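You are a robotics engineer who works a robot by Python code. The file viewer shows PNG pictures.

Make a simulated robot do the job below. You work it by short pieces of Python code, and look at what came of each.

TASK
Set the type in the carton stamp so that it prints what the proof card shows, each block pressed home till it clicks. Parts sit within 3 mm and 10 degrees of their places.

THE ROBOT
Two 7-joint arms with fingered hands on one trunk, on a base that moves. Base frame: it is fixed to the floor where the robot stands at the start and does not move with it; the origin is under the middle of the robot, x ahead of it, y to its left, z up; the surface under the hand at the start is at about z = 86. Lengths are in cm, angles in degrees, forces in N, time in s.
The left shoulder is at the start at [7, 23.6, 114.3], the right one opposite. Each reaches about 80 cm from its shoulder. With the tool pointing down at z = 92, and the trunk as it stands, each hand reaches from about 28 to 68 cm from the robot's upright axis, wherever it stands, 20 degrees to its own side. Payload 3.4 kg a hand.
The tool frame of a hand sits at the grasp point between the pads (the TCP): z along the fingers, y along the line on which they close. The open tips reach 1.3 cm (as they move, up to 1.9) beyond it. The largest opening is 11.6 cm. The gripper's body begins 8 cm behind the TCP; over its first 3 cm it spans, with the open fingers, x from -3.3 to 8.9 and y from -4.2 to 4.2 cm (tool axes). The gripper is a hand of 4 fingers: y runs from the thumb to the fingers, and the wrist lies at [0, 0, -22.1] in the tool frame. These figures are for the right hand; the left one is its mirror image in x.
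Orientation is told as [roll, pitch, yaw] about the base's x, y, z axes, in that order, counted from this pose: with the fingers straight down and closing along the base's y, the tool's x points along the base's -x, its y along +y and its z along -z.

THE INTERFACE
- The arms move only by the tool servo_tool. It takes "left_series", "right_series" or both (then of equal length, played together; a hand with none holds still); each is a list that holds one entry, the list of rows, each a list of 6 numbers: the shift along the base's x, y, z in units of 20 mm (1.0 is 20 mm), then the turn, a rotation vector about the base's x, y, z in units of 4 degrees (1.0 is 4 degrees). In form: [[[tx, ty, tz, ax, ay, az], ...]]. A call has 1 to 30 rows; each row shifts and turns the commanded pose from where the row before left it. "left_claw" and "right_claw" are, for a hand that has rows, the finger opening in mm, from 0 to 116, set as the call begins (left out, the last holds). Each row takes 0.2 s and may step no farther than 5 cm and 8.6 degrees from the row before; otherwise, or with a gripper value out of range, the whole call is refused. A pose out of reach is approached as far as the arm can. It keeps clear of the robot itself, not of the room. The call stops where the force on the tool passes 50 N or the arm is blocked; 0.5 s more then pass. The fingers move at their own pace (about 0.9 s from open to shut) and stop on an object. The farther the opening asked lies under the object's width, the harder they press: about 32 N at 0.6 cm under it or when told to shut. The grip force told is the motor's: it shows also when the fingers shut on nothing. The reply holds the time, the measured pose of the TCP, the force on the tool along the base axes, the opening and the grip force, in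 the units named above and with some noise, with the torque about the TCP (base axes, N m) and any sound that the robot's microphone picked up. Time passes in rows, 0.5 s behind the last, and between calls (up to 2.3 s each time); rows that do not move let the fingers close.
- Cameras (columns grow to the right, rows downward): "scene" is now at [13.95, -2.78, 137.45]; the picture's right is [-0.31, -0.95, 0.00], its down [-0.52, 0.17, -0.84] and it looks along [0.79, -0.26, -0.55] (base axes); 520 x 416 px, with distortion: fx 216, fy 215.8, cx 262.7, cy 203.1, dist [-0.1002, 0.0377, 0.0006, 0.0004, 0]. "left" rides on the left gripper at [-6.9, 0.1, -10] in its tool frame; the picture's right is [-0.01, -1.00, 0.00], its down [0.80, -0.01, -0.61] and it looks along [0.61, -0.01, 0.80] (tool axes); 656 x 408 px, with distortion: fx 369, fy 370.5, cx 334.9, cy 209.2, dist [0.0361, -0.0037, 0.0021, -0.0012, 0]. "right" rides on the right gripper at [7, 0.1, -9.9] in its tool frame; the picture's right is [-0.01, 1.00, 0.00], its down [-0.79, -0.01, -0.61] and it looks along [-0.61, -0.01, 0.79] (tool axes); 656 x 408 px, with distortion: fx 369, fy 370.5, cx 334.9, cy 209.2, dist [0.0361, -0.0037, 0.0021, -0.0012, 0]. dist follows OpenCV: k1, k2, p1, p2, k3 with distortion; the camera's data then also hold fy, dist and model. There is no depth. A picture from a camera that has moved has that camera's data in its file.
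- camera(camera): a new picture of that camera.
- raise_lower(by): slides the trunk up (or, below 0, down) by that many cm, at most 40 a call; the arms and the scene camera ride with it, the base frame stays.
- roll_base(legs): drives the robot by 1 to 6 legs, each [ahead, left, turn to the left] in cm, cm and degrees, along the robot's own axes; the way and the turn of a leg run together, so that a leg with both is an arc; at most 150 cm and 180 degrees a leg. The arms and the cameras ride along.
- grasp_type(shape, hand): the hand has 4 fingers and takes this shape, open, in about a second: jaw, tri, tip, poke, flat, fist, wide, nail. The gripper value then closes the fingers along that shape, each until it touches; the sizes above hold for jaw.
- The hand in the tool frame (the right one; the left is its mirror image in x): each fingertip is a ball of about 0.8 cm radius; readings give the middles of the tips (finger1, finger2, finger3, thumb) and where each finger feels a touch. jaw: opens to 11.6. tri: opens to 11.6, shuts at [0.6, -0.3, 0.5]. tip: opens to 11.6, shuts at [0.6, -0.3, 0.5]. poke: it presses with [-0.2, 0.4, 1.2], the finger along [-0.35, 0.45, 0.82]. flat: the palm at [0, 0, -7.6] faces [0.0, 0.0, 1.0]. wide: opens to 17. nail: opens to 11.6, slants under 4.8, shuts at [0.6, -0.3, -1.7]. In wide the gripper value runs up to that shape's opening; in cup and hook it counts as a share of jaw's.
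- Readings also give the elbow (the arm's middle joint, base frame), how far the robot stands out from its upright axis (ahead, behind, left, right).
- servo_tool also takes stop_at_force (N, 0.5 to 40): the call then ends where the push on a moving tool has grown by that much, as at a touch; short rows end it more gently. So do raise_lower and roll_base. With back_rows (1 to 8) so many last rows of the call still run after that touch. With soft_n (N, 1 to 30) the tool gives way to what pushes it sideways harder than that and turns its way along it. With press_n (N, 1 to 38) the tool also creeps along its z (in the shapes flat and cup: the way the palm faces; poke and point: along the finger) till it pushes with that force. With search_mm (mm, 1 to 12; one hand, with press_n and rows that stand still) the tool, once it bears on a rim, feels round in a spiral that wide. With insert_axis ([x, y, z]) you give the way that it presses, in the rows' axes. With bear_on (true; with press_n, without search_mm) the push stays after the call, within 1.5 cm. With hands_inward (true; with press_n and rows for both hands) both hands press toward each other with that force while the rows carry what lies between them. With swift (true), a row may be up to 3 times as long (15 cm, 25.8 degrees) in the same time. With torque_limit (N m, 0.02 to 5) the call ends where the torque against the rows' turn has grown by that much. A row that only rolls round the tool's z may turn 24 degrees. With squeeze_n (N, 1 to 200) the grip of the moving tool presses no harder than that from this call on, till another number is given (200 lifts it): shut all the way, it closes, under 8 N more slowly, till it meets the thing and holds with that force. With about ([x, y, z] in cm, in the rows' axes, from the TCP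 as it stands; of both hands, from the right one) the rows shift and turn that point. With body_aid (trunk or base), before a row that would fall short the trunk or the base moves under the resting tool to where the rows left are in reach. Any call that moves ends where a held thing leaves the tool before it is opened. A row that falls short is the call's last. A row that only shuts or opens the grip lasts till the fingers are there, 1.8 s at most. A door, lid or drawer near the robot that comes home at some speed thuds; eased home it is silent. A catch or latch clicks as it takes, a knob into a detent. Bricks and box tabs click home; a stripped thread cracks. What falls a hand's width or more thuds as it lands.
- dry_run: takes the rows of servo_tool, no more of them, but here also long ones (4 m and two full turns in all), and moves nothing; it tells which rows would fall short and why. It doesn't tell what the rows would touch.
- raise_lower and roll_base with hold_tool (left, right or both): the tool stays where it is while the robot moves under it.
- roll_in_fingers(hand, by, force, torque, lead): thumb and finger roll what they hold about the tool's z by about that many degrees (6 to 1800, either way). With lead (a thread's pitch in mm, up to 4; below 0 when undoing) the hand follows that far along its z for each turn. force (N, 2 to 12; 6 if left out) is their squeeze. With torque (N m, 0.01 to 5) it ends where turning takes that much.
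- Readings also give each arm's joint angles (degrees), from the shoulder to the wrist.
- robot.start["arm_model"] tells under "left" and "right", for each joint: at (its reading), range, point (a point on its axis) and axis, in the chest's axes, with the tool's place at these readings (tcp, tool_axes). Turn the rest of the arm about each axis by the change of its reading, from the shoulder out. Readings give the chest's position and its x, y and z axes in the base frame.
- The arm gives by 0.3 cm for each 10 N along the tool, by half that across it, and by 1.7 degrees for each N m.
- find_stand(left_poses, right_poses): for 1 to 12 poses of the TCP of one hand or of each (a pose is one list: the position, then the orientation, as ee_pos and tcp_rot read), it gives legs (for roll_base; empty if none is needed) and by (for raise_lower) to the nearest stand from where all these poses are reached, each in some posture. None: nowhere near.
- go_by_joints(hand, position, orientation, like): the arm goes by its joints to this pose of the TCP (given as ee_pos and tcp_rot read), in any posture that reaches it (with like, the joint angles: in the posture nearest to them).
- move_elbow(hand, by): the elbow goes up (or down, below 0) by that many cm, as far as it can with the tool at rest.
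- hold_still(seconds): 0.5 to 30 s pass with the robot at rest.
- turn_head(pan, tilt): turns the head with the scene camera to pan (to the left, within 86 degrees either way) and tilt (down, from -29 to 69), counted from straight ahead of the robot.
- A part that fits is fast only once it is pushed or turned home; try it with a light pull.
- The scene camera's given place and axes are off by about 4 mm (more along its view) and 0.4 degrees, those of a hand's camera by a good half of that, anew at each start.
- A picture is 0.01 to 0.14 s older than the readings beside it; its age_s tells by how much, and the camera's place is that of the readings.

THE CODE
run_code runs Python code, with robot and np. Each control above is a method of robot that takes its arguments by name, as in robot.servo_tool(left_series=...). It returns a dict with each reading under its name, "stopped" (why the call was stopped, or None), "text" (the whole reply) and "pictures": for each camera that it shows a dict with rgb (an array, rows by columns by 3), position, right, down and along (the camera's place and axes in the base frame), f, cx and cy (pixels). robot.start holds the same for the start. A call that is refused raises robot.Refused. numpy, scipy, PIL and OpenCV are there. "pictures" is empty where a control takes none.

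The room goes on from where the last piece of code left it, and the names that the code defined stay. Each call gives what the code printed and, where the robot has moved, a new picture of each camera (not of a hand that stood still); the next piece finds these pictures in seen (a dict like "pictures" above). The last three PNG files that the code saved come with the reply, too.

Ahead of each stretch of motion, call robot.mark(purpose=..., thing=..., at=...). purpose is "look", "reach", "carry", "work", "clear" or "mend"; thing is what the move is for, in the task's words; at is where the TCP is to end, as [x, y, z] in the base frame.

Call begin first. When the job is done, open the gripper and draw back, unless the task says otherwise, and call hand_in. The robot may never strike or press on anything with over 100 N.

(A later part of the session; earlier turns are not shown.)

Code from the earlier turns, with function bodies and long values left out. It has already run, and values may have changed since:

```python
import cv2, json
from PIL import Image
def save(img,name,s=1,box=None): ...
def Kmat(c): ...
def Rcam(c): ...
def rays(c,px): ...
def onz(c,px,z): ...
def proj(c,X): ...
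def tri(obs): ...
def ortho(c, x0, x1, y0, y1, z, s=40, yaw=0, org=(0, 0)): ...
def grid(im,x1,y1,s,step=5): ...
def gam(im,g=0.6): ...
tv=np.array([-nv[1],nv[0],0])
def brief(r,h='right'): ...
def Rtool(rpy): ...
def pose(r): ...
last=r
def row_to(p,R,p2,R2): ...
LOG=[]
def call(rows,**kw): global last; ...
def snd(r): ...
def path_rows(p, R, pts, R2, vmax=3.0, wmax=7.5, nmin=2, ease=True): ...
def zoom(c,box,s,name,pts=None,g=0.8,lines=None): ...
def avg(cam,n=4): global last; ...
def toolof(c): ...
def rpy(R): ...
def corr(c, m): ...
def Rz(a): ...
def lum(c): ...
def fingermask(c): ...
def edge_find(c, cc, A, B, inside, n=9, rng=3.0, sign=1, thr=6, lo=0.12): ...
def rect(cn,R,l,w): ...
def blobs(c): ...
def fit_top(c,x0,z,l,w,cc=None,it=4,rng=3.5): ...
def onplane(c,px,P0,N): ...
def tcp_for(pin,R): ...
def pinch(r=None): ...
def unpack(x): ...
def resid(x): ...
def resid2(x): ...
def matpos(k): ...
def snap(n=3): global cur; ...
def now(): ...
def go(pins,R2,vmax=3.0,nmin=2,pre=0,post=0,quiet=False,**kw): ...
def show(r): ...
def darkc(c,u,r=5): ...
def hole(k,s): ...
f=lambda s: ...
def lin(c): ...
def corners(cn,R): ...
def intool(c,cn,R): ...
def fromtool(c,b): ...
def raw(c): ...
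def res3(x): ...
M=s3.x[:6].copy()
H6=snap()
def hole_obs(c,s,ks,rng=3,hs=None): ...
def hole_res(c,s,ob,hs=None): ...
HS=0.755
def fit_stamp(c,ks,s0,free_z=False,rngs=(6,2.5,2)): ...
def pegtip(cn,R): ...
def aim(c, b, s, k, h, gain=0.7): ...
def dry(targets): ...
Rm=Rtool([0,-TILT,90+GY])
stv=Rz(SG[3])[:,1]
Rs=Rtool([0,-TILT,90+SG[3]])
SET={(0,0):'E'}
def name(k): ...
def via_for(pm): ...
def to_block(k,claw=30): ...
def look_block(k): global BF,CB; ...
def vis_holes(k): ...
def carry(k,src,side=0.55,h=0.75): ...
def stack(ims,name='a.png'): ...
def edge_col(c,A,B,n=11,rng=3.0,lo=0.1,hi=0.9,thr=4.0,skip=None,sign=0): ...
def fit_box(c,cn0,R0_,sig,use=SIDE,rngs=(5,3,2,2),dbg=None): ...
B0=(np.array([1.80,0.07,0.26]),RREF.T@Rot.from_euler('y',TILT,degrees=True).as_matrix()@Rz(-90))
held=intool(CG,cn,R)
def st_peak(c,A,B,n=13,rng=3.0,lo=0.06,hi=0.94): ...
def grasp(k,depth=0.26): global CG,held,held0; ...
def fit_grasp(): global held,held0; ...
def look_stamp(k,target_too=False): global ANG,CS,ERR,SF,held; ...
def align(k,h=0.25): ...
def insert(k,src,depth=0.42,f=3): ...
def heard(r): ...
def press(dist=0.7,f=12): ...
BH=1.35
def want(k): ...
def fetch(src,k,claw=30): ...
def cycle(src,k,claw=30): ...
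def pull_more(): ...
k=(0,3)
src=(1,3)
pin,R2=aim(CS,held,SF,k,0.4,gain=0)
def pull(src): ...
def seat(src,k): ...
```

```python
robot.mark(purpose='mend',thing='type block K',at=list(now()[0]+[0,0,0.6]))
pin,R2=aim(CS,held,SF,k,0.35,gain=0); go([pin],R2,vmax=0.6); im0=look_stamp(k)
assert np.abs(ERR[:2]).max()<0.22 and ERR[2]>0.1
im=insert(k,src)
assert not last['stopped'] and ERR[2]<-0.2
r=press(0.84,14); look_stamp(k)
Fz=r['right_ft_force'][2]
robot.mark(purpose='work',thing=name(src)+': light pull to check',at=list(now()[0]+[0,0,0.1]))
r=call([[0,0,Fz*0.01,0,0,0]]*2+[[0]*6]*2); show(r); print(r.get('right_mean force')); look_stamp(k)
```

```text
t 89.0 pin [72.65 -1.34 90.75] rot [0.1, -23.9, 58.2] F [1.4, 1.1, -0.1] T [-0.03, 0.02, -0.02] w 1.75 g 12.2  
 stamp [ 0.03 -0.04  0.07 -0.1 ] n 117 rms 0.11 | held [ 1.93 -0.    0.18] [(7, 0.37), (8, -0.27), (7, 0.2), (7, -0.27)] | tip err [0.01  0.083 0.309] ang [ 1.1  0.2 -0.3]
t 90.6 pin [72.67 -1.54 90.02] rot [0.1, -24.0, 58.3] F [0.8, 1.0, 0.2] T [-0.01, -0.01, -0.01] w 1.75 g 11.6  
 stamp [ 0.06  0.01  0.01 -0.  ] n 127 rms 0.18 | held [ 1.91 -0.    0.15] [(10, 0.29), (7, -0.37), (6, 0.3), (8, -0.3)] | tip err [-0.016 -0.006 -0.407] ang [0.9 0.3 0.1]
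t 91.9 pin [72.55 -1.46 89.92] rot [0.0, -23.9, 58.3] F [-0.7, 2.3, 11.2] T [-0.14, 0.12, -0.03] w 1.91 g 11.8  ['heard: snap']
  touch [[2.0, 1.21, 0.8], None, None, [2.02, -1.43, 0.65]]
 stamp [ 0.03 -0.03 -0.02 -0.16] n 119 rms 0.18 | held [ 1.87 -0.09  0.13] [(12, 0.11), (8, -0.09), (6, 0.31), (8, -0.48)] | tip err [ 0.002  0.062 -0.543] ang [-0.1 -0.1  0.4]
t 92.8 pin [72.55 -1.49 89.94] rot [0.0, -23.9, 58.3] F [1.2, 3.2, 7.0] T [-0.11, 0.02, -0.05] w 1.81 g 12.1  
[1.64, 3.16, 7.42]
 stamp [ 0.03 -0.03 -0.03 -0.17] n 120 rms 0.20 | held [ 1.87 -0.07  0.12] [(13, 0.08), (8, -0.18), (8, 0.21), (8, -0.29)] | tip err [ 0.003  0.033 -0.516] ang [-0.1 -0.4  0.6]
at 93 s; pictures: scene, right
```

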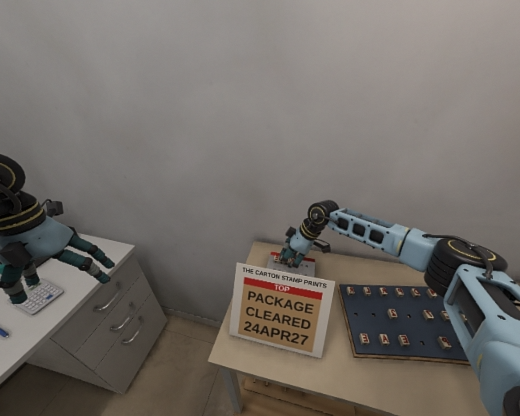

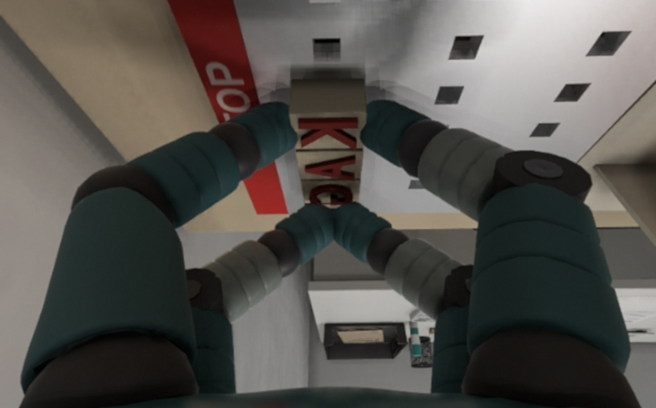

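```python
r=call([[0,0,0.022,0,0,0]]*14,stop_at_force=1.5); show(r); print(r.get('right_mean force')); look_stamp(k)
```

```text
t 94.9 pin [72.57 -1.5  89.97] rot [0.1, -23.9, 58.3] F [1.5, 2.4, 0.3] T [0.0, -0.05, -0.05] w 1.76 g 12.3 stopped in row 8 (right hand): the force on the tool changed by as much as was asked; the commanded pose now lies on the row's line, as far along as the tool got ["stopped in row 8 (right hand): the force on the tool changed by as much as was asked; the commanded pose now lies on the row's line, as far along as the tool got"]
None
 stamp [ 0.03 -0.03 -0.03 -0.17] n 120 rms 0.17 | held [ 1.88 -0.05  0.18] [(13, 0.05), (8, -0.21), (6, 0.23), (8, -0.14)] | tip err [-0.029  0.064 -0.535] ang [0.3 0.8 0.7]
at 95 s; pictures: scene
```

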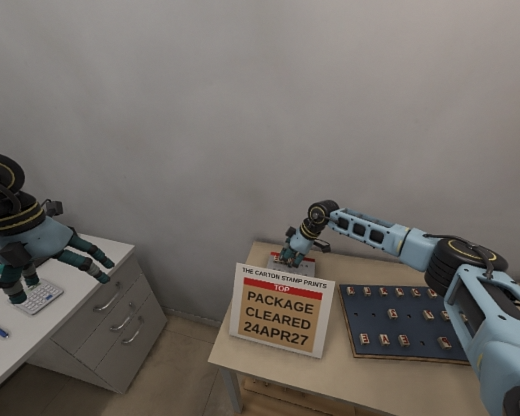

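```python
SET[(0,3)]='K'
def show(r):
    print('t %.1f pin %s rot %s F %s T %s w %.2f g %.1f'%(r['time'],pinch(r).round(2),r['right_tcp_rot'],r['right_ft_force'],r['right_torque'],r['right_width'],r['right_finger_force']),(r['stopped'] or '')[:90],[x for x in snd(r) if not x.startswith(('right joints allow','stopped'))] or '')
def pull(src):
    Fz=max(last['right_ft_force'][2],0)
    robot.mark(purpose='work',thing=name(src)+': light pull to check',at=list(now()[0]+[0,0,0.05]))
    z0=pinch()[2]
    rows=[[0,0,Fz*0.007,0,0,0]]*2+[[0,0,0.022,0,0,0]]*16
    r=call(rows,stop_at_force=1.5); show(r); print('  pull: rise %.2f'%(pinch()[2]-z0))
    return r
def seat(src,k):
    im=insert(k,src)
    if last['stopped'] or ERR[2]>-0.2 or np.abs(ERR[:2]).max()>0.2:
        print('NOT IN'); stack([im]); return False
    r=press()
    if not any('snap' in h for h in heard(r)) or any('pop' in h for h in heard(r)):
        print('NO CLICK'); stack([im,look_stamp(k)]); return False
    r=pull(src); im2=look_stamp(k); ok=bool(r['stopped']) and not heard(r) and ERR[2]<-0.38
    if ok: SET[k]=want(k)
    print('HOLDS' if ok else 'DOES NOT HOLD?')
    stack([im,im2]); return ok
cycle((1,5),(0,4))
```

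```text
t 101.0 pin [ 41.34 -34.98  90.83] rot [0.2, -25.0, 67.4] F [-0.7, 0.0, 0.0] T [0.01, 0.0, -0.01] w 2.99 g 0.1  
type block C off grid [ 0.   -0.02  0.04] yaw 0.0 {'st': (13, -0.02), 'sb': (8, -0.04), 'sl': (8, 0.28), 'sr': (7, -0.38), 'tl': (7, -0.12), 'tr': (7, 0.27)}
t 102.3 pin [ 41.41 -34.84  88.77] rot [0.3, -25.0, 67.4] F [-0.5, -0.1, -0.1] T [-0.02, -0.01, -0.01] w 2.99 g 0.1  
t 103.4 pin [ 41.4  -34.88  88.74] rot [0.2, -25.0, 67.4] F [0.0, 0.2, 0.5] T [-0.02, 0.05, -0.01] w 1.37 g 11.9  
held [1.78 0.12 0.33] [-0.05  0.05 -0.05 -0.27  0.24  0.3 ] {'st': (13, -0.06), 'sb': (8, 0.04), 'sl': (8, -0.04), 'sr': (8, 0.05)} [[1.83, 1.22, 0.47], None, None, [1.77, -0.97, 0.51]]
t 108.1 pin [71.49 -3.34 91.29] rot [-0.3, -25.4, 58.2] F [-0.1, 0.1, 0.7] T [0.01, -0.03, -0.02] w 1.28 g 11.9  
 stamp [ 0.04 -0.02  0.01 -0.19] n 120 rms 0.12 | held [1.81 0.13 0.33] [(13, 0.32), (8, -0.07), (7, 0.07), (8, -0.07)] | tip err [-0.038 -0.277  0.739] ang [ 0.5 -0.3  0.8]
t 109.0 pin [71.66 -3.14 90.75] rot [-0.3, -25.3, 58.2] F [-0.4, -0.3, -0.3] T [-0.02, 0.0, 0.03] w 1.28 g 11.9  
 stamp [ 0.05 -0.07  0.12 -0.04] n 131 rms 0.11 | held [1.81 0.13 0.34] [(13, 0.21), (8, -0.09), (8, 0.03), (8, -0.05)] | tip err [-0.024 -0.119  0.22 ] ang [ 0.4 -0.2  0.8]
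t 110.7 pin [71.62 -3.18 90.55] rot [-0.3, -25.3, 58.2] F [-1.1, -0.1, 0.6] T [-0.02, 0.0, -0.01] w 1.28 g 12.5 stopped in row 6 (right hand): the force on the tool changed by as much as was asked; the  
 stamp [ 0.11 -0.05  0.06 -0.17] n 130 rms 0.13 | held [1.79 0.12 0.33] [(13, -0.05), (8, 0.09), (8, 0.01), (8, -0.01)] | tip err [-0.027 -0.085  0.051] ang [-0.3 -0.1  1. ]
NOT IN
at 111 s; pictures: scene, right, f.png, a.png
```

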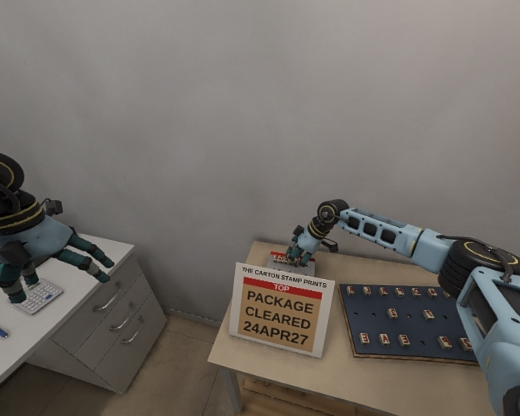

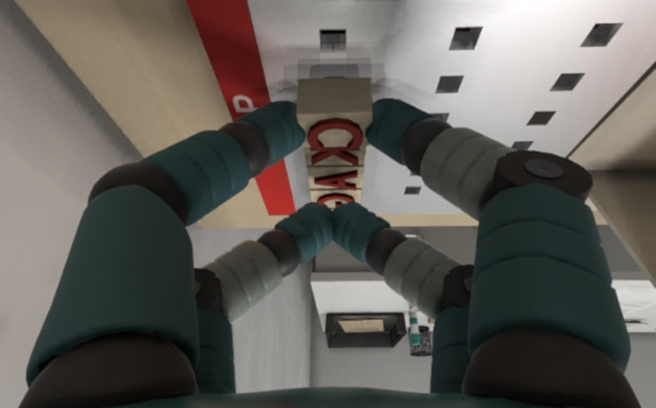

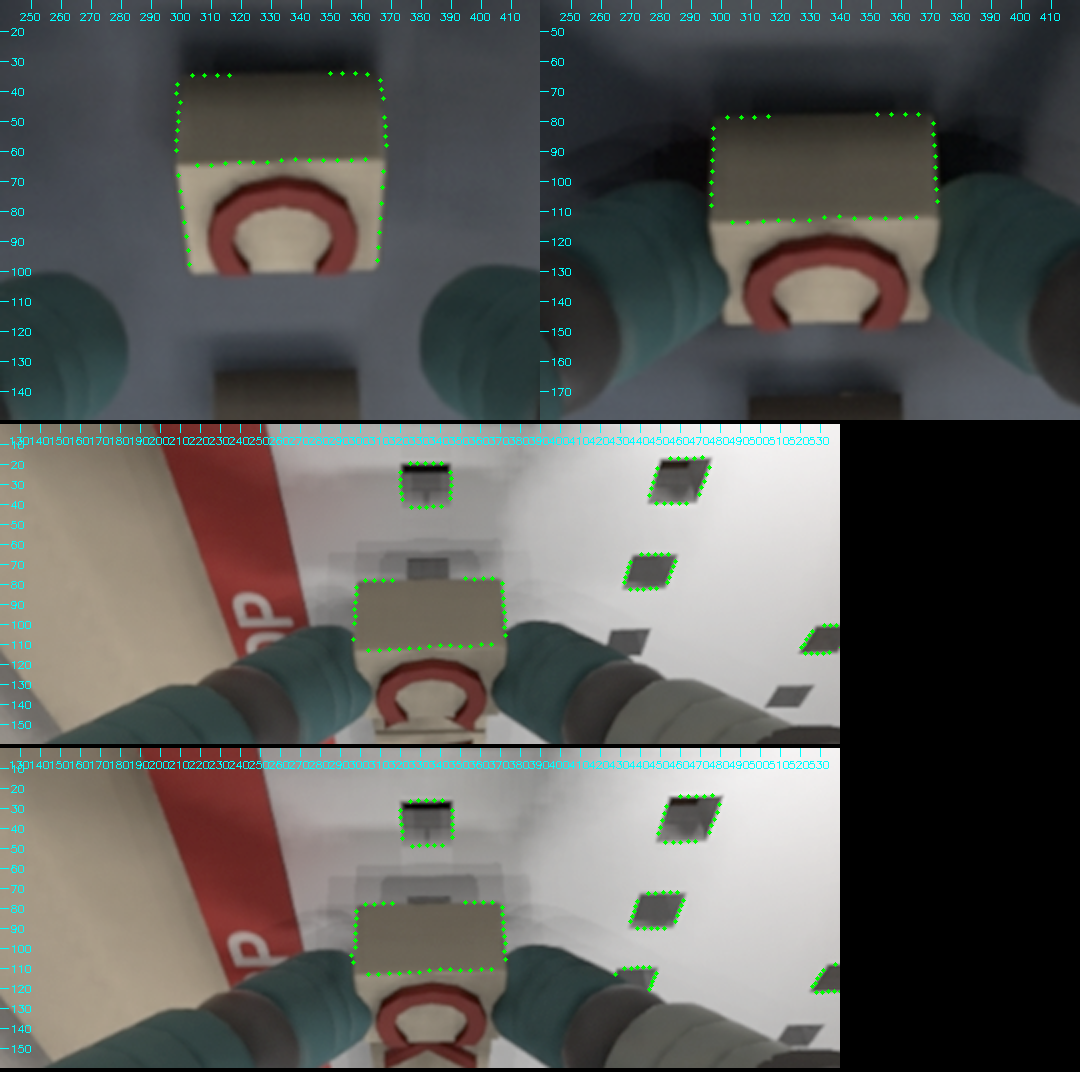

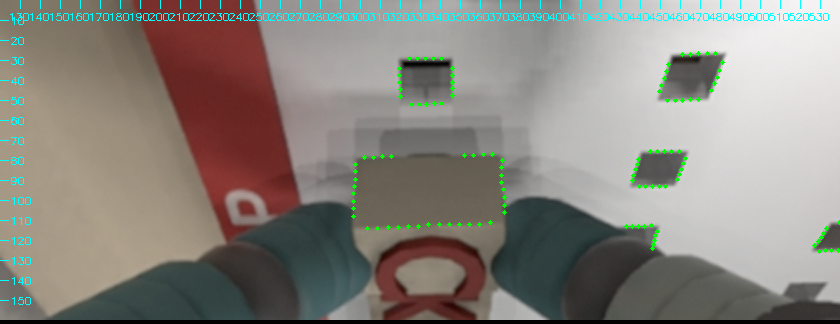

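```python
BIAS=np.array([0.0,0.04,0])
def insert(k,src,depth=0.42,f=3,h=0.12):
    pin1,R2=aim(CS,held,SF,k,min(h,ERR[2]+0.02),gain=0); pin1=pin1+BIAS[1]*stv
    robot.mark(purpose='work',thing=name(src)+' into the carton stamp',at=list(tcp_for(pin1-[0,0,0.62],R2)))
    p,Rr=now(); n=4
    rows=np.vstack([path_rows(p,Rr,[tcp_for(pin1,R2)],R2,nmin=1,ease=False),np.zeros((1,6)),np.tile([0,0,-(depth+min(h,ERR[2]+0.02))/2/n,0,0,0],(n,1))])
    r=call(rows,stop_at_force=f); show(r)
    return look_stamp(k)
def align(k,h=0.25):
    pin,R2=aim(CS,held,SF,k,h,gain=0.9 if np.abs(ANG).max()>1.5 else 0)
    go([pin+BIAS[1]*stv],R2,vmax=0.6)
    return look_stamp(k)
seat((1,5),(0,4))
```

```text
t 112.3 pin [71.77 -3.03 90.6 ] rot [-0.3, -25.3, 58.2] F [-0.3, 0.4, -1.0] T [0.0, 0.03, 0.01] w 1.27 g 11.7 stopped in row 5 (right hand): the force on the tool changed by as much as was asked; the  
 stamp [ 0.03  0.04  0.06 -0.18] n 127 rms 0.10 | held [1.8  0.12 0.33] [(13, 0.07), (8, -0.04), (7, 0.03), (8, -0.1)] | tip err [ 0.008  0.038 -0.028] ang [ 0.3 -0.3  0.8]
NOT IN
at 112 s; pictures: scene, a.png
```

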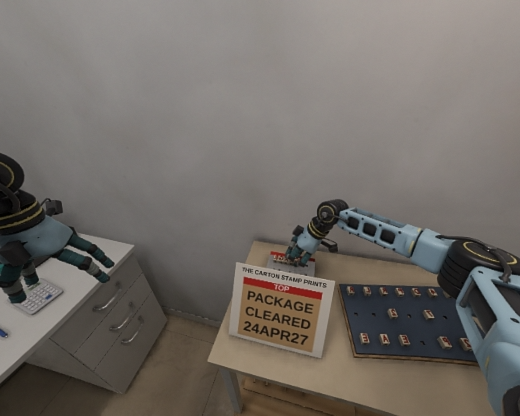

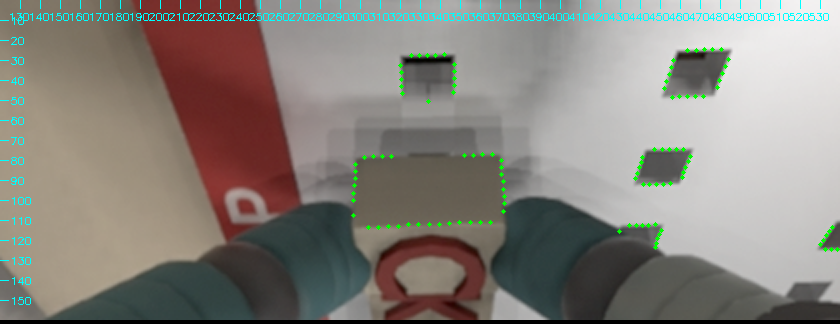

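```python
c=CS; k=(0,4); cn,R=fromtool(c,held)
Hq=proj(c,rect(hole(k,SF),Rz(SF[3]),HS,HS)); print('hole',Hq.round(1))
for L in (0.4,0.5,0.6): print(L,proj(c,rect(cn-R[:,2]*(BH+L),R,.7,.7))[[1,2]].round(1))
print('bottom edge',proj(c,corners(cn,R)[[5,6]]).round(1))
c6=corr(raw(H6),M); cn6,R6,_,_=fit_box(c6,*fromtool(c6,B0),[.2,.2,.2,.5,1,1.5])
for L in (0.4,0.5,0.6): print('E',L,proj(c6,rect(cn6-R6[:,2]*(BH+L),R6,.7,.7))[[1,2]].round(1))
print('bottom edge',proj(c6,corners(cn6,R6)[[5,6]]).round(1))
stack([zoom(snap(6),(295,60,375,92),14,None,g=0.6),zoom(c6,(295,60,375,92),14,None,g=0.6)])
```

```text
hole [[323.3  93.8]
 [322.3  76.3]
 [346.1  76. ]
 [345.7  93.5]]
0.4 [[322.9  79.7]
 [344.8  79. ]]
0.5 [[322.9  77.4]
 [344.7  76.7]]
0.6 [[322.9  75.1]
 [344.7  74.5]]
bottom edge [[297.4  78.4]
 [369.9  76.3]]
E 0.4 [[321.6  80.2]
 [343.5  79.8]]
E 0.5 [[321.6  77.9]
 [343.5  77.5]]
E 0.6 [[321.6  75.6]
 [343.4  75.2]]
bottom edge [[296.   78.7]
 [368.7  77.4]]
at 112 s; pictures: a.png
```

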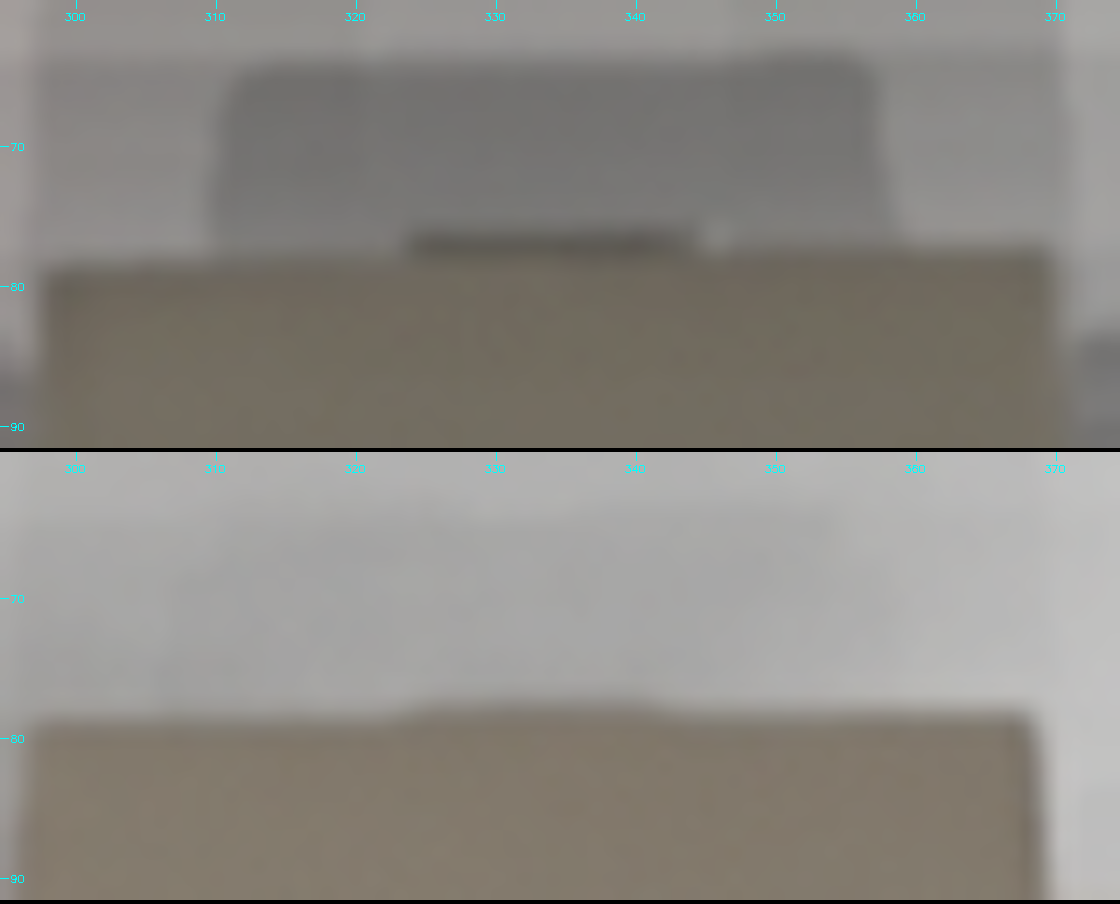

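```python
robot.mark(purpose='work',thing='type block C into the carton stamp',at=list(now()[0]-[0,0,0.5]))
r=call([[0]*6]*3,press_n=4,search_mm=2,insert_axis=[0,0,-1]); show(r); print(r['stopped'])
stack([look_stamp(k),zoom(CS,(280,50,390,170),7,None,g=0.6)])
```

```text
t 114.5 pin [71.76 -3.04 89.97] rot [-0.4, -25.2, 58.1] F [-0.1, 0.3, 1.4] T [-0.04, 0.04, -0.04] w 1.27 g 11.9 stopped in row 3 (right hand): it sank and bears again, or is held from two sides; the com ['the right tool went since the first touch: [0.02, 0.0, -0.09]', 'heard: snap']
stopped in row 3 (right hand): it sank and bears again, or is held from two sides; the commanded pose is now the measured one
 stamp [ 0.02 -0.04 -0.03 -0.11] n 120 rms 0.15 | held [1.79 0.11 0.3 ] [(13, -0.06), (8, 0.07), (7, 0.02), (7, 0.01)] | tip err [ 0.016  0.053 -0.521] ang [-0.4 -0.6  0.4]
at 114 s; pictures: scene, right, a.png
```

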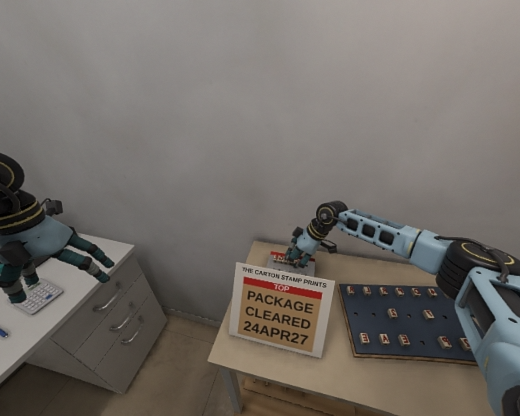

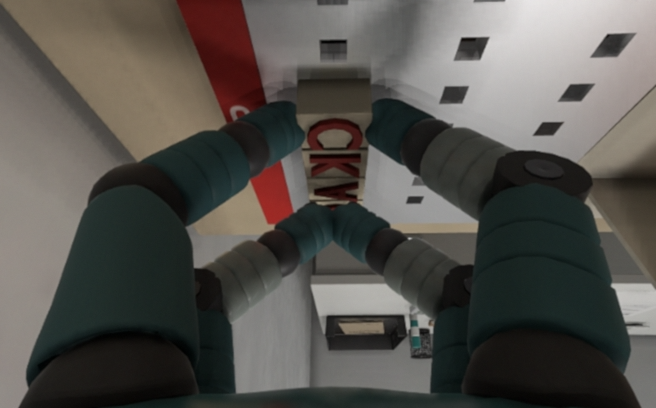

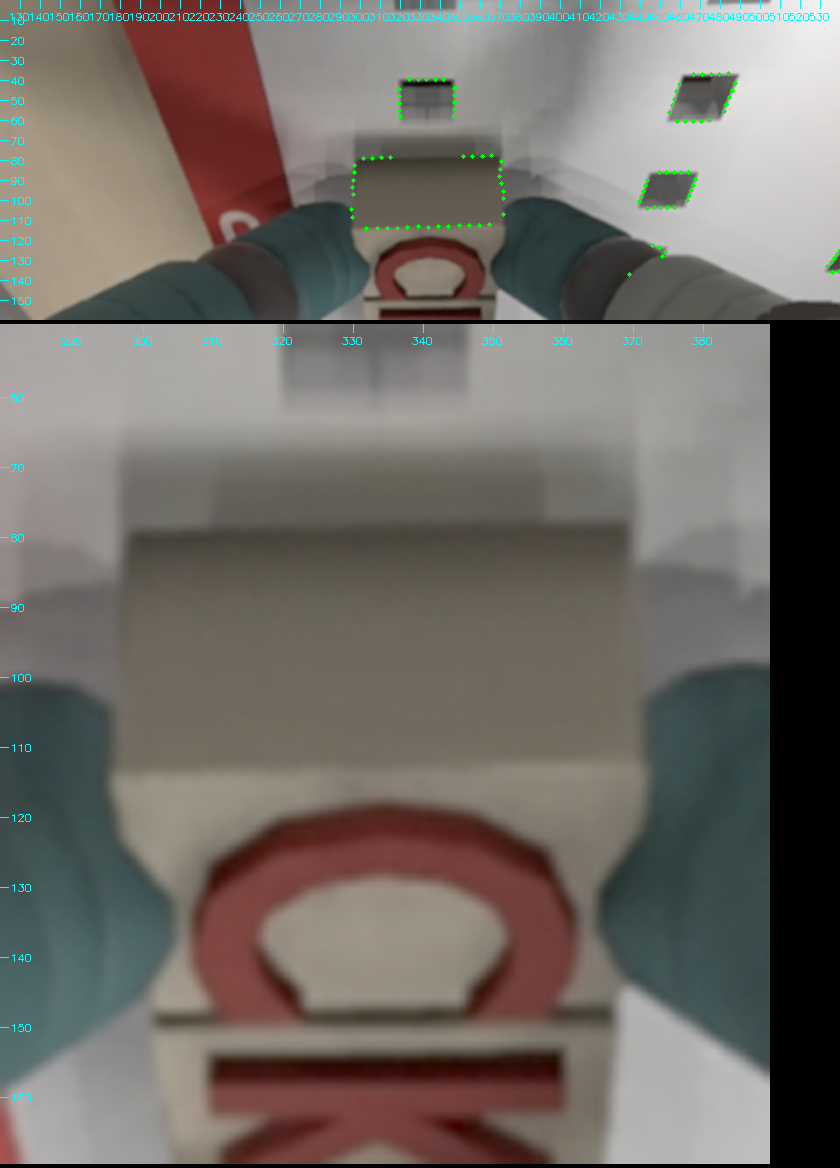

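```python
def home(k,src,f=6):
    robot.mark(purpose='work',thing=name(src)+' pressed home',at=list(now()[0]-[0,0,max(ERR[2]+0.5,0)]))
    r=call([[0]*6]*3,press_n=f,search_mm=2,insert_axis=[0,0,-1]); show(r)
    return r
def check(k,src):
    r=pull(src); im=look_stamp(k); ok=bool(r['stopped']) and not heard(r) and ERR[2]<-0.38
    if ok: SET[k]=want(k)
    print('HOLDS' if ok else 'DOES NOT HOLD?'); return ok,im
def clicked(rs):
    h=' '.join(x for r in rs for x in heard(r)); return 'snap' in h and 'pop' not in h
def seat(src,k):
    im=insert(k,src,depth=0.35); rs=[last]
    if np.abs(ERR[:2]).max()>0.22:
        print('OFF'); stack([im]); return False
    if not clicked(rs): rs.append(home(k,src))
    if not clicked(rs):
        print('NO CLICK'); stack([im,look_stamp(k)]); return False
    ok,im2=check(k,src); stack([im,im2]); return ok
ok,_=check((0,4),(1,5))
if ok: cycle((2,1),(0,5))
```

```text
t 116.6 pin [71.83 -3.06 90.19] rot [-0.3, -25.2, 58.1] F [-0.5, 0.2, 1.6] T [-0.03, 0.03, -0.02] w 1.31 g 12.3 stopped in row 8 (right hand): the force on the tool changed by as much as was asked; the  ['heard: pop']
  pull: rise 0.22
 stamp [ 0.02 -0.05 -0.07 -0.12] n 126 rms 0.24 | held [1.84 0.15 0.3 ] [(13, -0.03), (8, 0.08), (8, 0.13), (8, -0.06)] | tip err [-0.022  0.033 -0.413] ang [-0.3 -0.  -0.8]
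DOES NOT HOLD?
at 117 s; pictures: scene
```

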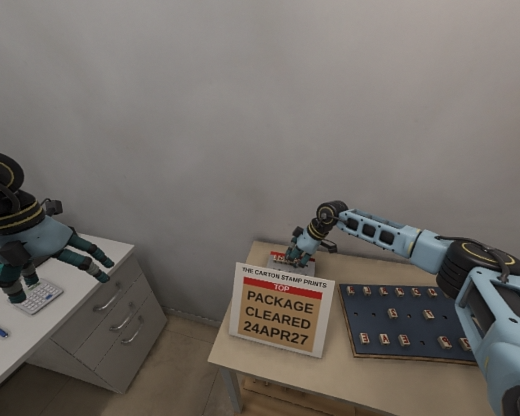

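```python
k=(0,4); src=(1,5); POPS=[]
def call(rows,**kw):
    global last
    rows=[[float(v) for v in x] for x in rows]
    r=robot.servo_tool(right_series=[rows],**kw); last=r; LOG.append(r)
    if heard(r): print('   >>',r['time'],heard(r))
    if any(w in h for h in heard(r) for w in ('pop','thud')): POPS.append(r['time'])
    return r
robot.mark(purpose='mend',thing='type block C',at=list(now()[0]+[0,0,0.7]))
pin,R2=aim(CS,held,SF,k,0.3,gain=0); go([pin+BIAS[1]*stv],R2,vmax=0.6); im0=look_stamp(k)
def seat(src,k,f=7):
    rs=[]; ims=[]
    if np.abs((ERR-BIAS)[:2]).max()>0.06:
        ims.append(insert(k,src,depth=0.3)); rs.append(last)
        if np.abs(ERR[:2]).max()>0.22:
            print('OFF'); stack(ims); return False
    if not clicked(rs): rs.append(home(k,src,f))
    ims.append(look_stamp(k)); stack(ims)
    ok=clicked(rs) and ERR[2]<-0.4 and not POPS
    if ok: SET[k]=want(k)
    print('SEATED' if ok else 'NOT SEATED'); return ok
assert ERR[2]>0.1
seat(src,k)
```

```text
t 117.5 pin [71.95 -3.   90.66] rot [-0.3, -25.2, 58.1] F [0.1, 0.0, 0.6] T [-0.01, 0.01, 0.02] w 1.31 g 11.5  
 stamp [ 0.02 -0.01 -0.06 -0.01] n 118 rms 0.10 | held [1.85 0.15 0.3 ] [(13, -0.09), (8, 0.14), (8, 0.03), (8, -0.03)] | tip err [-0.011  0.023  0.198] ang [-0.6  0.3 -0.6]
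   >> 119.6 ['heard: snap']
t 119.6 pin [71.83 -3.18 90.06] rot [0.2, -24.2, 57.9] F [-3.0, 0.7, 4.1] T [-0.01, 0.09, -0.07] w 1.33 g 12.0 stopped in row 3 (right hand): it sank and bears again, or is held from two sides; the com ['the right tool went since the first touch: [-0.03, -0.04, -0.12]', 'heard: snap']
 stamp [-0.05  0.02  0.19 -0.22] n 125 rms 0.28 | held [1.81 0.18 0.32] [(13, 0.02), (8, -0.47), (5, 0.04), (8, -0.01)] | tip err [-0.014  0.048 -0.544] ang [-0.6  0.   0.3]
SEATED
at 120 s; pictures: scene, a.png
```

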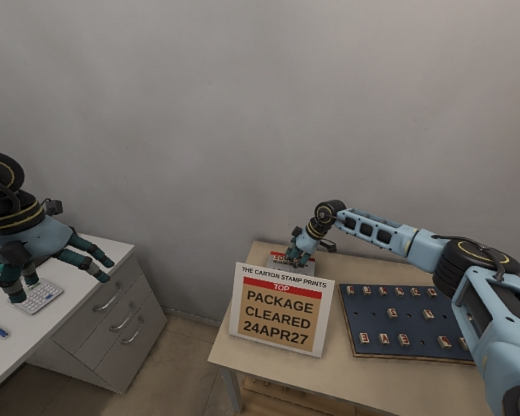

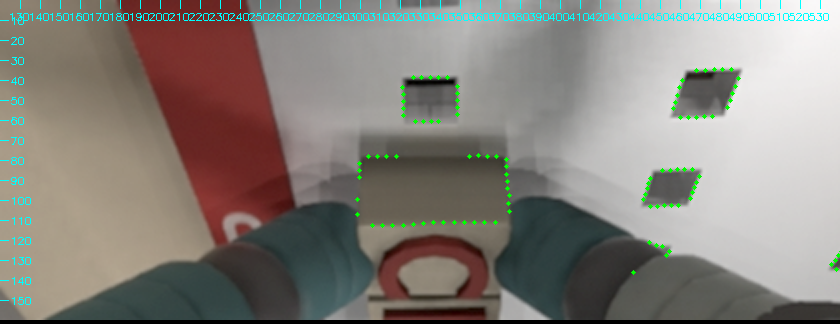

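```python
def to_block(k,claw=30):
    p=pinch(); g=matpos(k)
    robot.mark(purpose='clear',thing='type block in the carton stamp',at=list(tcp_for(p+[0,0,2.5],Rs)))
    r=call([[0]*6],right_claw=claw); show(r); assert not POPS
    robot.mark(purpose='reach',thing=name(k),at=list(tcp_for(g-[0,0,0.3],Rm)))
    pts=[p+[0,0,4.2]]+([via_for(g)] if p@tv>24 else [])+[g+[0,0,5.0],g+[0,0,1.8]]
    r=go(pts,Rm,vmax=4.0); assert not POPS
    return look_block(k)
cycle((2,1),(0,5))
```

```text
t 121.1 pin [71.9  -3.03 89.95] rot [0.4, -24.6, 57.6] F [-0.2, 1.5, 0.6] T [0.0, -0.01, -0.01] w 2.68 g 0.0  
t 124.4 pin [ 42.4  -13.89  90.91] rot [-0.4, -24.9, 68.2] F [0.2, 0.7, -0.5] T [0.02, -0.01, 0.02] w 3.00 g 0.1  
type block A off grid [-0.02 -0.05 -0.03] yaw 0.3 {'st': (13, 0.03), 'sb': (8, 0.05), 'sl': (8, -0.04), 'sr': (7, -0.12), 'tl': (7, 0.07), 'tr': (7, 0.09)}
t 125.9 pin [ 42.34 -13.58  88.83] rot [-0.4, -24.9, 68.2] F [0.0, -0.4, -1.4] T [0.04, 0.0, -0.03] w 3.00 g 0.0  
t 126.9 pin [ 42.33 -13.57  88.81] rot [-0.4, -24.8, 68.2] F [0.3, 0.3, 0.5] T [0.03, 0.01, -0.02] w 1.63 g 11.5  
held [1.84 0.05 0.26] [ 0.02 -0.03 -0.02  0.19 -1.27  0.53] {'st': (13, 0.14), 'sb': (8, -0.1), 'sl': (8, 0.04), 'sr': (8, 0.01)} [[1.91, 1.04, 0.39], None, None, [1.79, -1.13, 0.4]]
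t 129.9 pin [70.67 -4.89 91.15] rot [1.2, -24.9, 57.8] F [0.2, 0.4, 0.2] T [0.02, -0.01, 0.02] w 1.62 g 12.3  
 stamp [-0.1   0.   -0.02 -0.1 ] n 120 rms 0.08 | held [1.88 0.05 0.24] [(13, 0.19), (8, -0.09), (8, 0.07), (8, -0.05)] | tip err [ 0.065 -0.566  0.725] ang [ 0.4 -0.2 -0.1]
t 130.7 pin [71.1  -4.34 90.62] rot [1.2, -24.9, 57.8] F [0.2, -0.5, -0.1] T [0.0, 0.02, 0.01] w 1.62 g 12.2  
 stamp [ 0.09  0.19 -0.07 -0.18] n 120 rms 0.08 | held [1.88 0.05 0.22] [(13, 0.07), (8, -0.04), (8, 0.09), (8, -0.13)] | tip err [0.056 0.068 0.178] ang [ 0.4 -0.2  0. ]
   >> 133.0 ['heard: snap']
t 133.0 pin [70.81 -4.4  90.04] rot [1.5, -24.1, 57.5] F [-1.5, 0.6, 2.8] T [-0.01, 0.01, 0.0] w 1.62 g 12.5 stopped in row 3 (right hand): it sank and bears again, or is held from two sides; the com ['the right tool went since the first touch: [-0.02, -0.01, -0.11]', 'heard: snap']
 stamp [ 0.13 -0.05  0.05 -0.12] n 129 rms 0.30 | held [1.87 0.06 0.2 ] [(13, 0.03), (8, -0.02), (6, 0.13), (8, -0.16)] | tip err [-0.007  0.044 -0.516] ang [-0.4 -0.   0.3]
SEATED
at 133 s; pictures: scene, right, f.png, a.png
```

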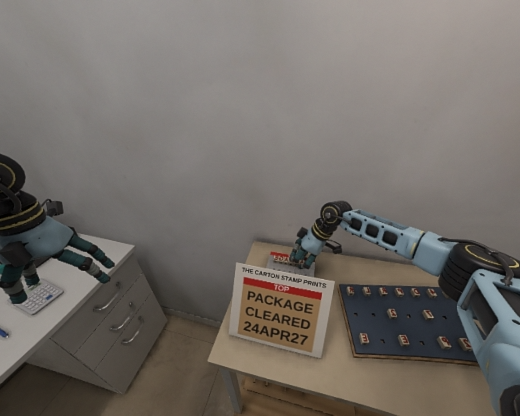

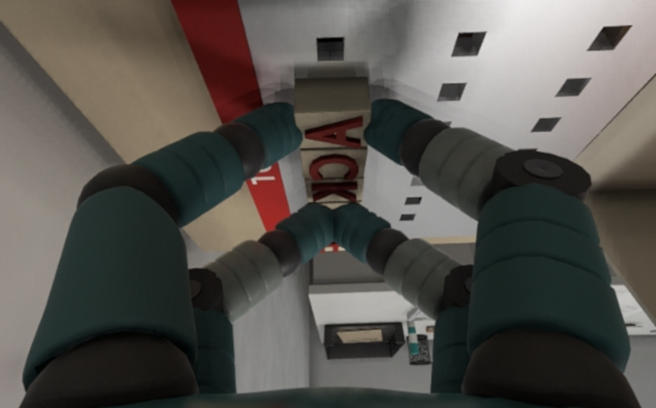

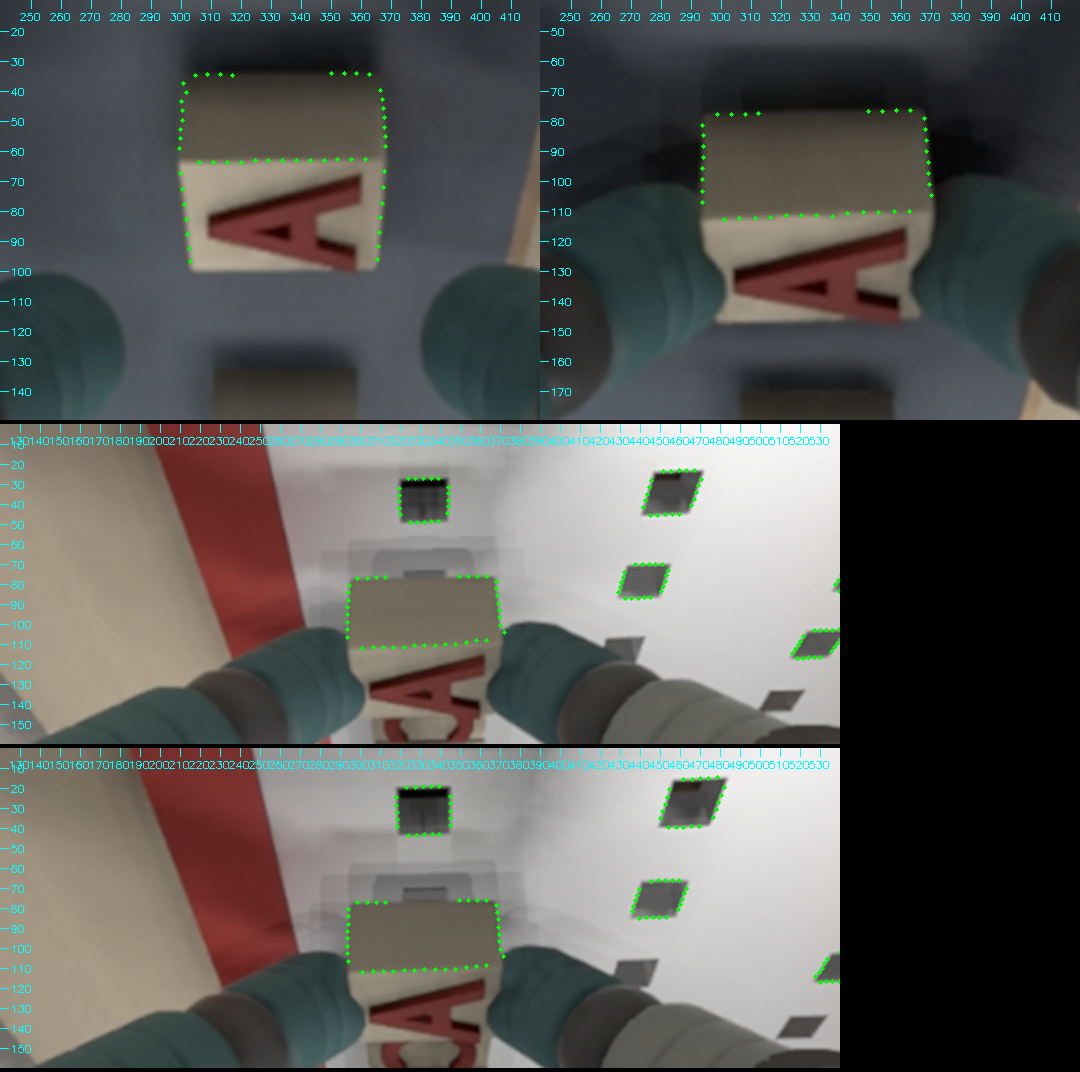

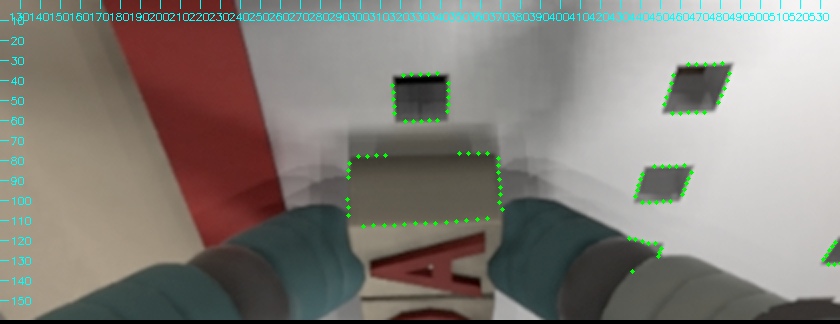

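```python
cycle((0,3),(0,6))
```

```text
t 134.5 pin [71.04 -4.4  90.05] rot [1.3, -24.1, 57.6] F [-0.8, 0.8, 3.4] T [-0.07, -0.03, -0.01] w 3.27 g 0.1  
t 138.5 pin [ 51.48 -28.4   90.84] rot [0.4, -25.0, 67.9] F [0.2, -1.2, -0.7] T [-0.01, -0.01, -0.01] w 3.07 g 0.1  
type block P off grid [ 0.18 -0.04 -0.06] yaw 0.3 {'st': (13, 0.04), 'sb': (8, 0.03), 'sl': (8, 0.15), 'sr': (8, 0.13), 'tl': (7, -0.09), 'tr': (7, 0.02)}
t 140.1 pin [ 51.54 -27.96  88.62] rot [0.4, -24.9, 68.1] F [-0.1, -0.6, 4.7] T [-0.09, 0.07, -0.01] w 3.08 g 0.1  
t 141.0 pin [ 51.53 -27.97  88.55] rot [0.3, -24.9, 68.2] F [0.6, -0.8, 3.3] T [-0.05, 0.0, 0.01] w 2.00 g 11.8  
held [ 1.88 -0.04  0.13] [ 0.11 -0.12  0.08  0.41  0.69  1.15] {'st': (13, 0.1), 'sb': (8, -0.17), 'sl': (8, 0.16), 'sr': (8, -0.05)} [[1.89, 1.11, 0.33], None, None, [1.92, -1.34, 0.51]]
t 144.4 pin [69.48 -6.35 91.18] rot [-0.8, -24.7, 57.9] F [-0.4, -0.4, -0.1] T [0.04, -0.01, 0.01] w 1.83 g 5.6  
 stamp [ 0.06  0.01 -0.04 -0.02] n 60 rms 0.10 | held [ 1.91 -0.02  0.15] [(7, 0.31), (8, -0.04), (8, -0.01), (7, 0.02)] | tip err [-0.107 -0.702  0.732] ang [ 0.6 -0.6 -0.7]
t 145.4 pin [69.8  -5.76 90.54] rot [-0.8, -24.7, 57.9] F [-0.6, 0.4, -0.1] T [-0.04, 0.01, 0.02] w 1.86 g 5.8  
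 stamp [ 0.02  0.    0.16 -0.03] n 60 rms 0.07 | held [ 1.91 -0.01  0.16] [(13, 0.08), (8, -0.16), (8, 0.03), (7, -0.08)] | tip err [-0.027 -0.007  0.154] ang [ 1.1 -0.6 -0.3]
   >> 147.5 ['heard: snap']
t 147.5 pin [69.9  -5.74 89.9 ] rot [-0.4, -23.5, 57.8] F [0.1, -0.5, 1.8] T [0.0, 0.07, -0.01] w 1.68 g 12.2 stopped in row 3 (right hand): it sank and bears again, or is held from two sides; the com ['the right tool went since the first touch: [0.05, 0.02, -0.07]', 'heard: snap']
 stamp [-0.01  0.1   0.01 -0.03] n 66 rms 0.28 | held [ 1.91 -0.02  0.17] [(13, 0.06), (8, -0.12), (7, 0.0), (5, -0.38)] | tip err [-0.01   0.038 -0.519] ang [0.1 0.2 0.2]
SEATED
at 148 s; pictures: scene, right, f.png, a.png
```

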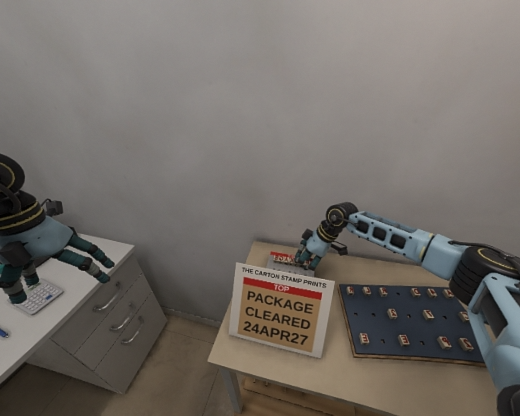

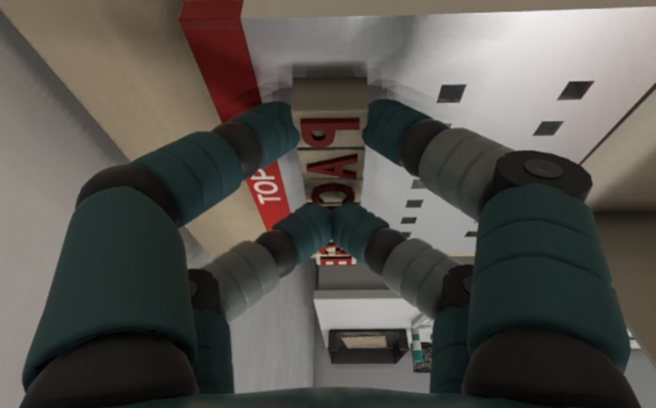

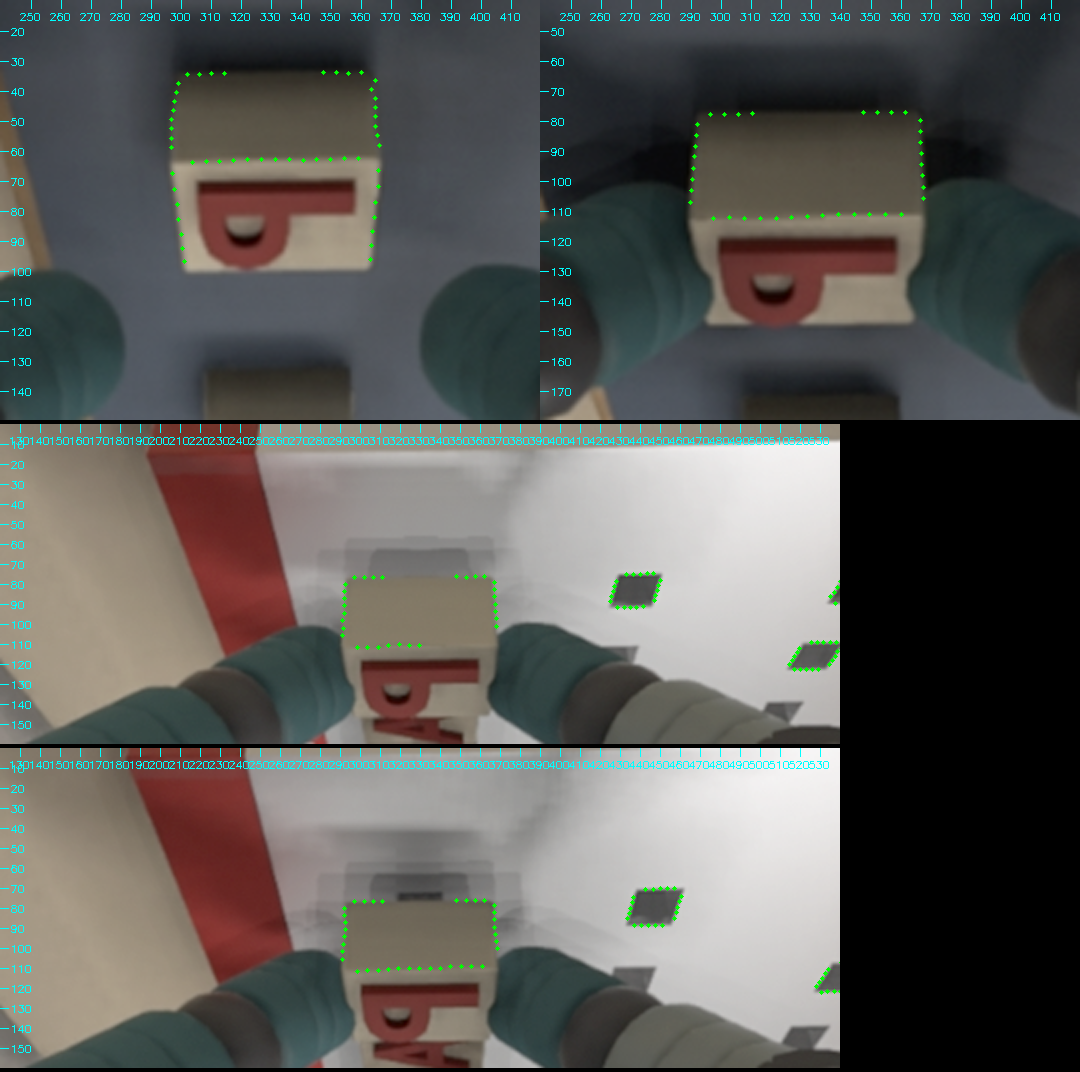

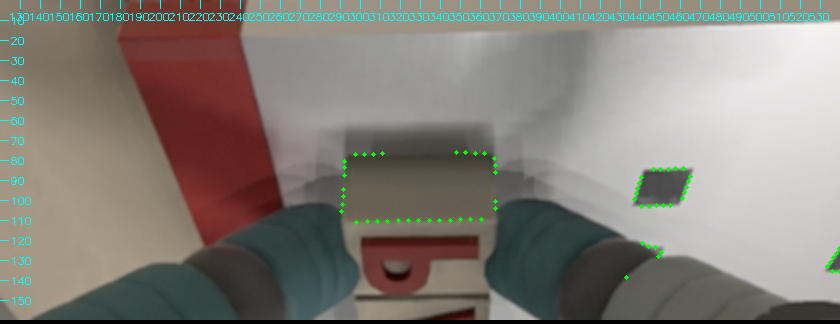

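```python
c=snap(6)
def tool_pt(c,u,x=1.9):
    X=onplane(c,u,c['p']+c['R']@np.array([x,0,0]),c['R'][:,0]); return (X-c['p'])@c['R']
def capsule_overlay(c,im,box,s,pts,r):
    for q in pts:
        X=c['p']+c['R']@np.array(q); d=X-c['position']; D=np.linalg.norm(d); d/=D
        a=np.cross(d,[0,0,1.]); a/=np.linalg.norm(a); b=np.cross(d,a); th=np.linspace(0,2*np.pi,60)
        u=proj(c,X+r*(np.outer(np.cos(th),a)+np.outer(np.sin(th),b))); u=((u-box[:2]+.5)*s-.5).astype(np.int32)
        cv2.polylines(im,[u],True,(255,255,0),1)
    return im
box=np.array((130,70,330,250)); im=zoom(c,box,6,None,g=0.5)
print(last['right_fingertips'])
print(tool_pt(c,[(276,128),(243,150),(120,205)]).round(2))
T=np.array(last['right_fingertips'][3]); 
capsule_overlay(c,im,box,6,[[1.9,-1.65,0.42]],0.8)
Image.fromarray(im).save('a.png')
```

```text
[[1.85, 1.57, 0.39], [-1.94, 0.45, 0.15], [-1.84, -0.75, 0.06], [1.78, -1.56, 0.39]]
[[ 1.9  -1.66  0.3 ]
 [ 1.9  -2.4  -1.07]
 [ 1.9  -4.61 -3.53]]
at 148 s; pictures: a.png
```

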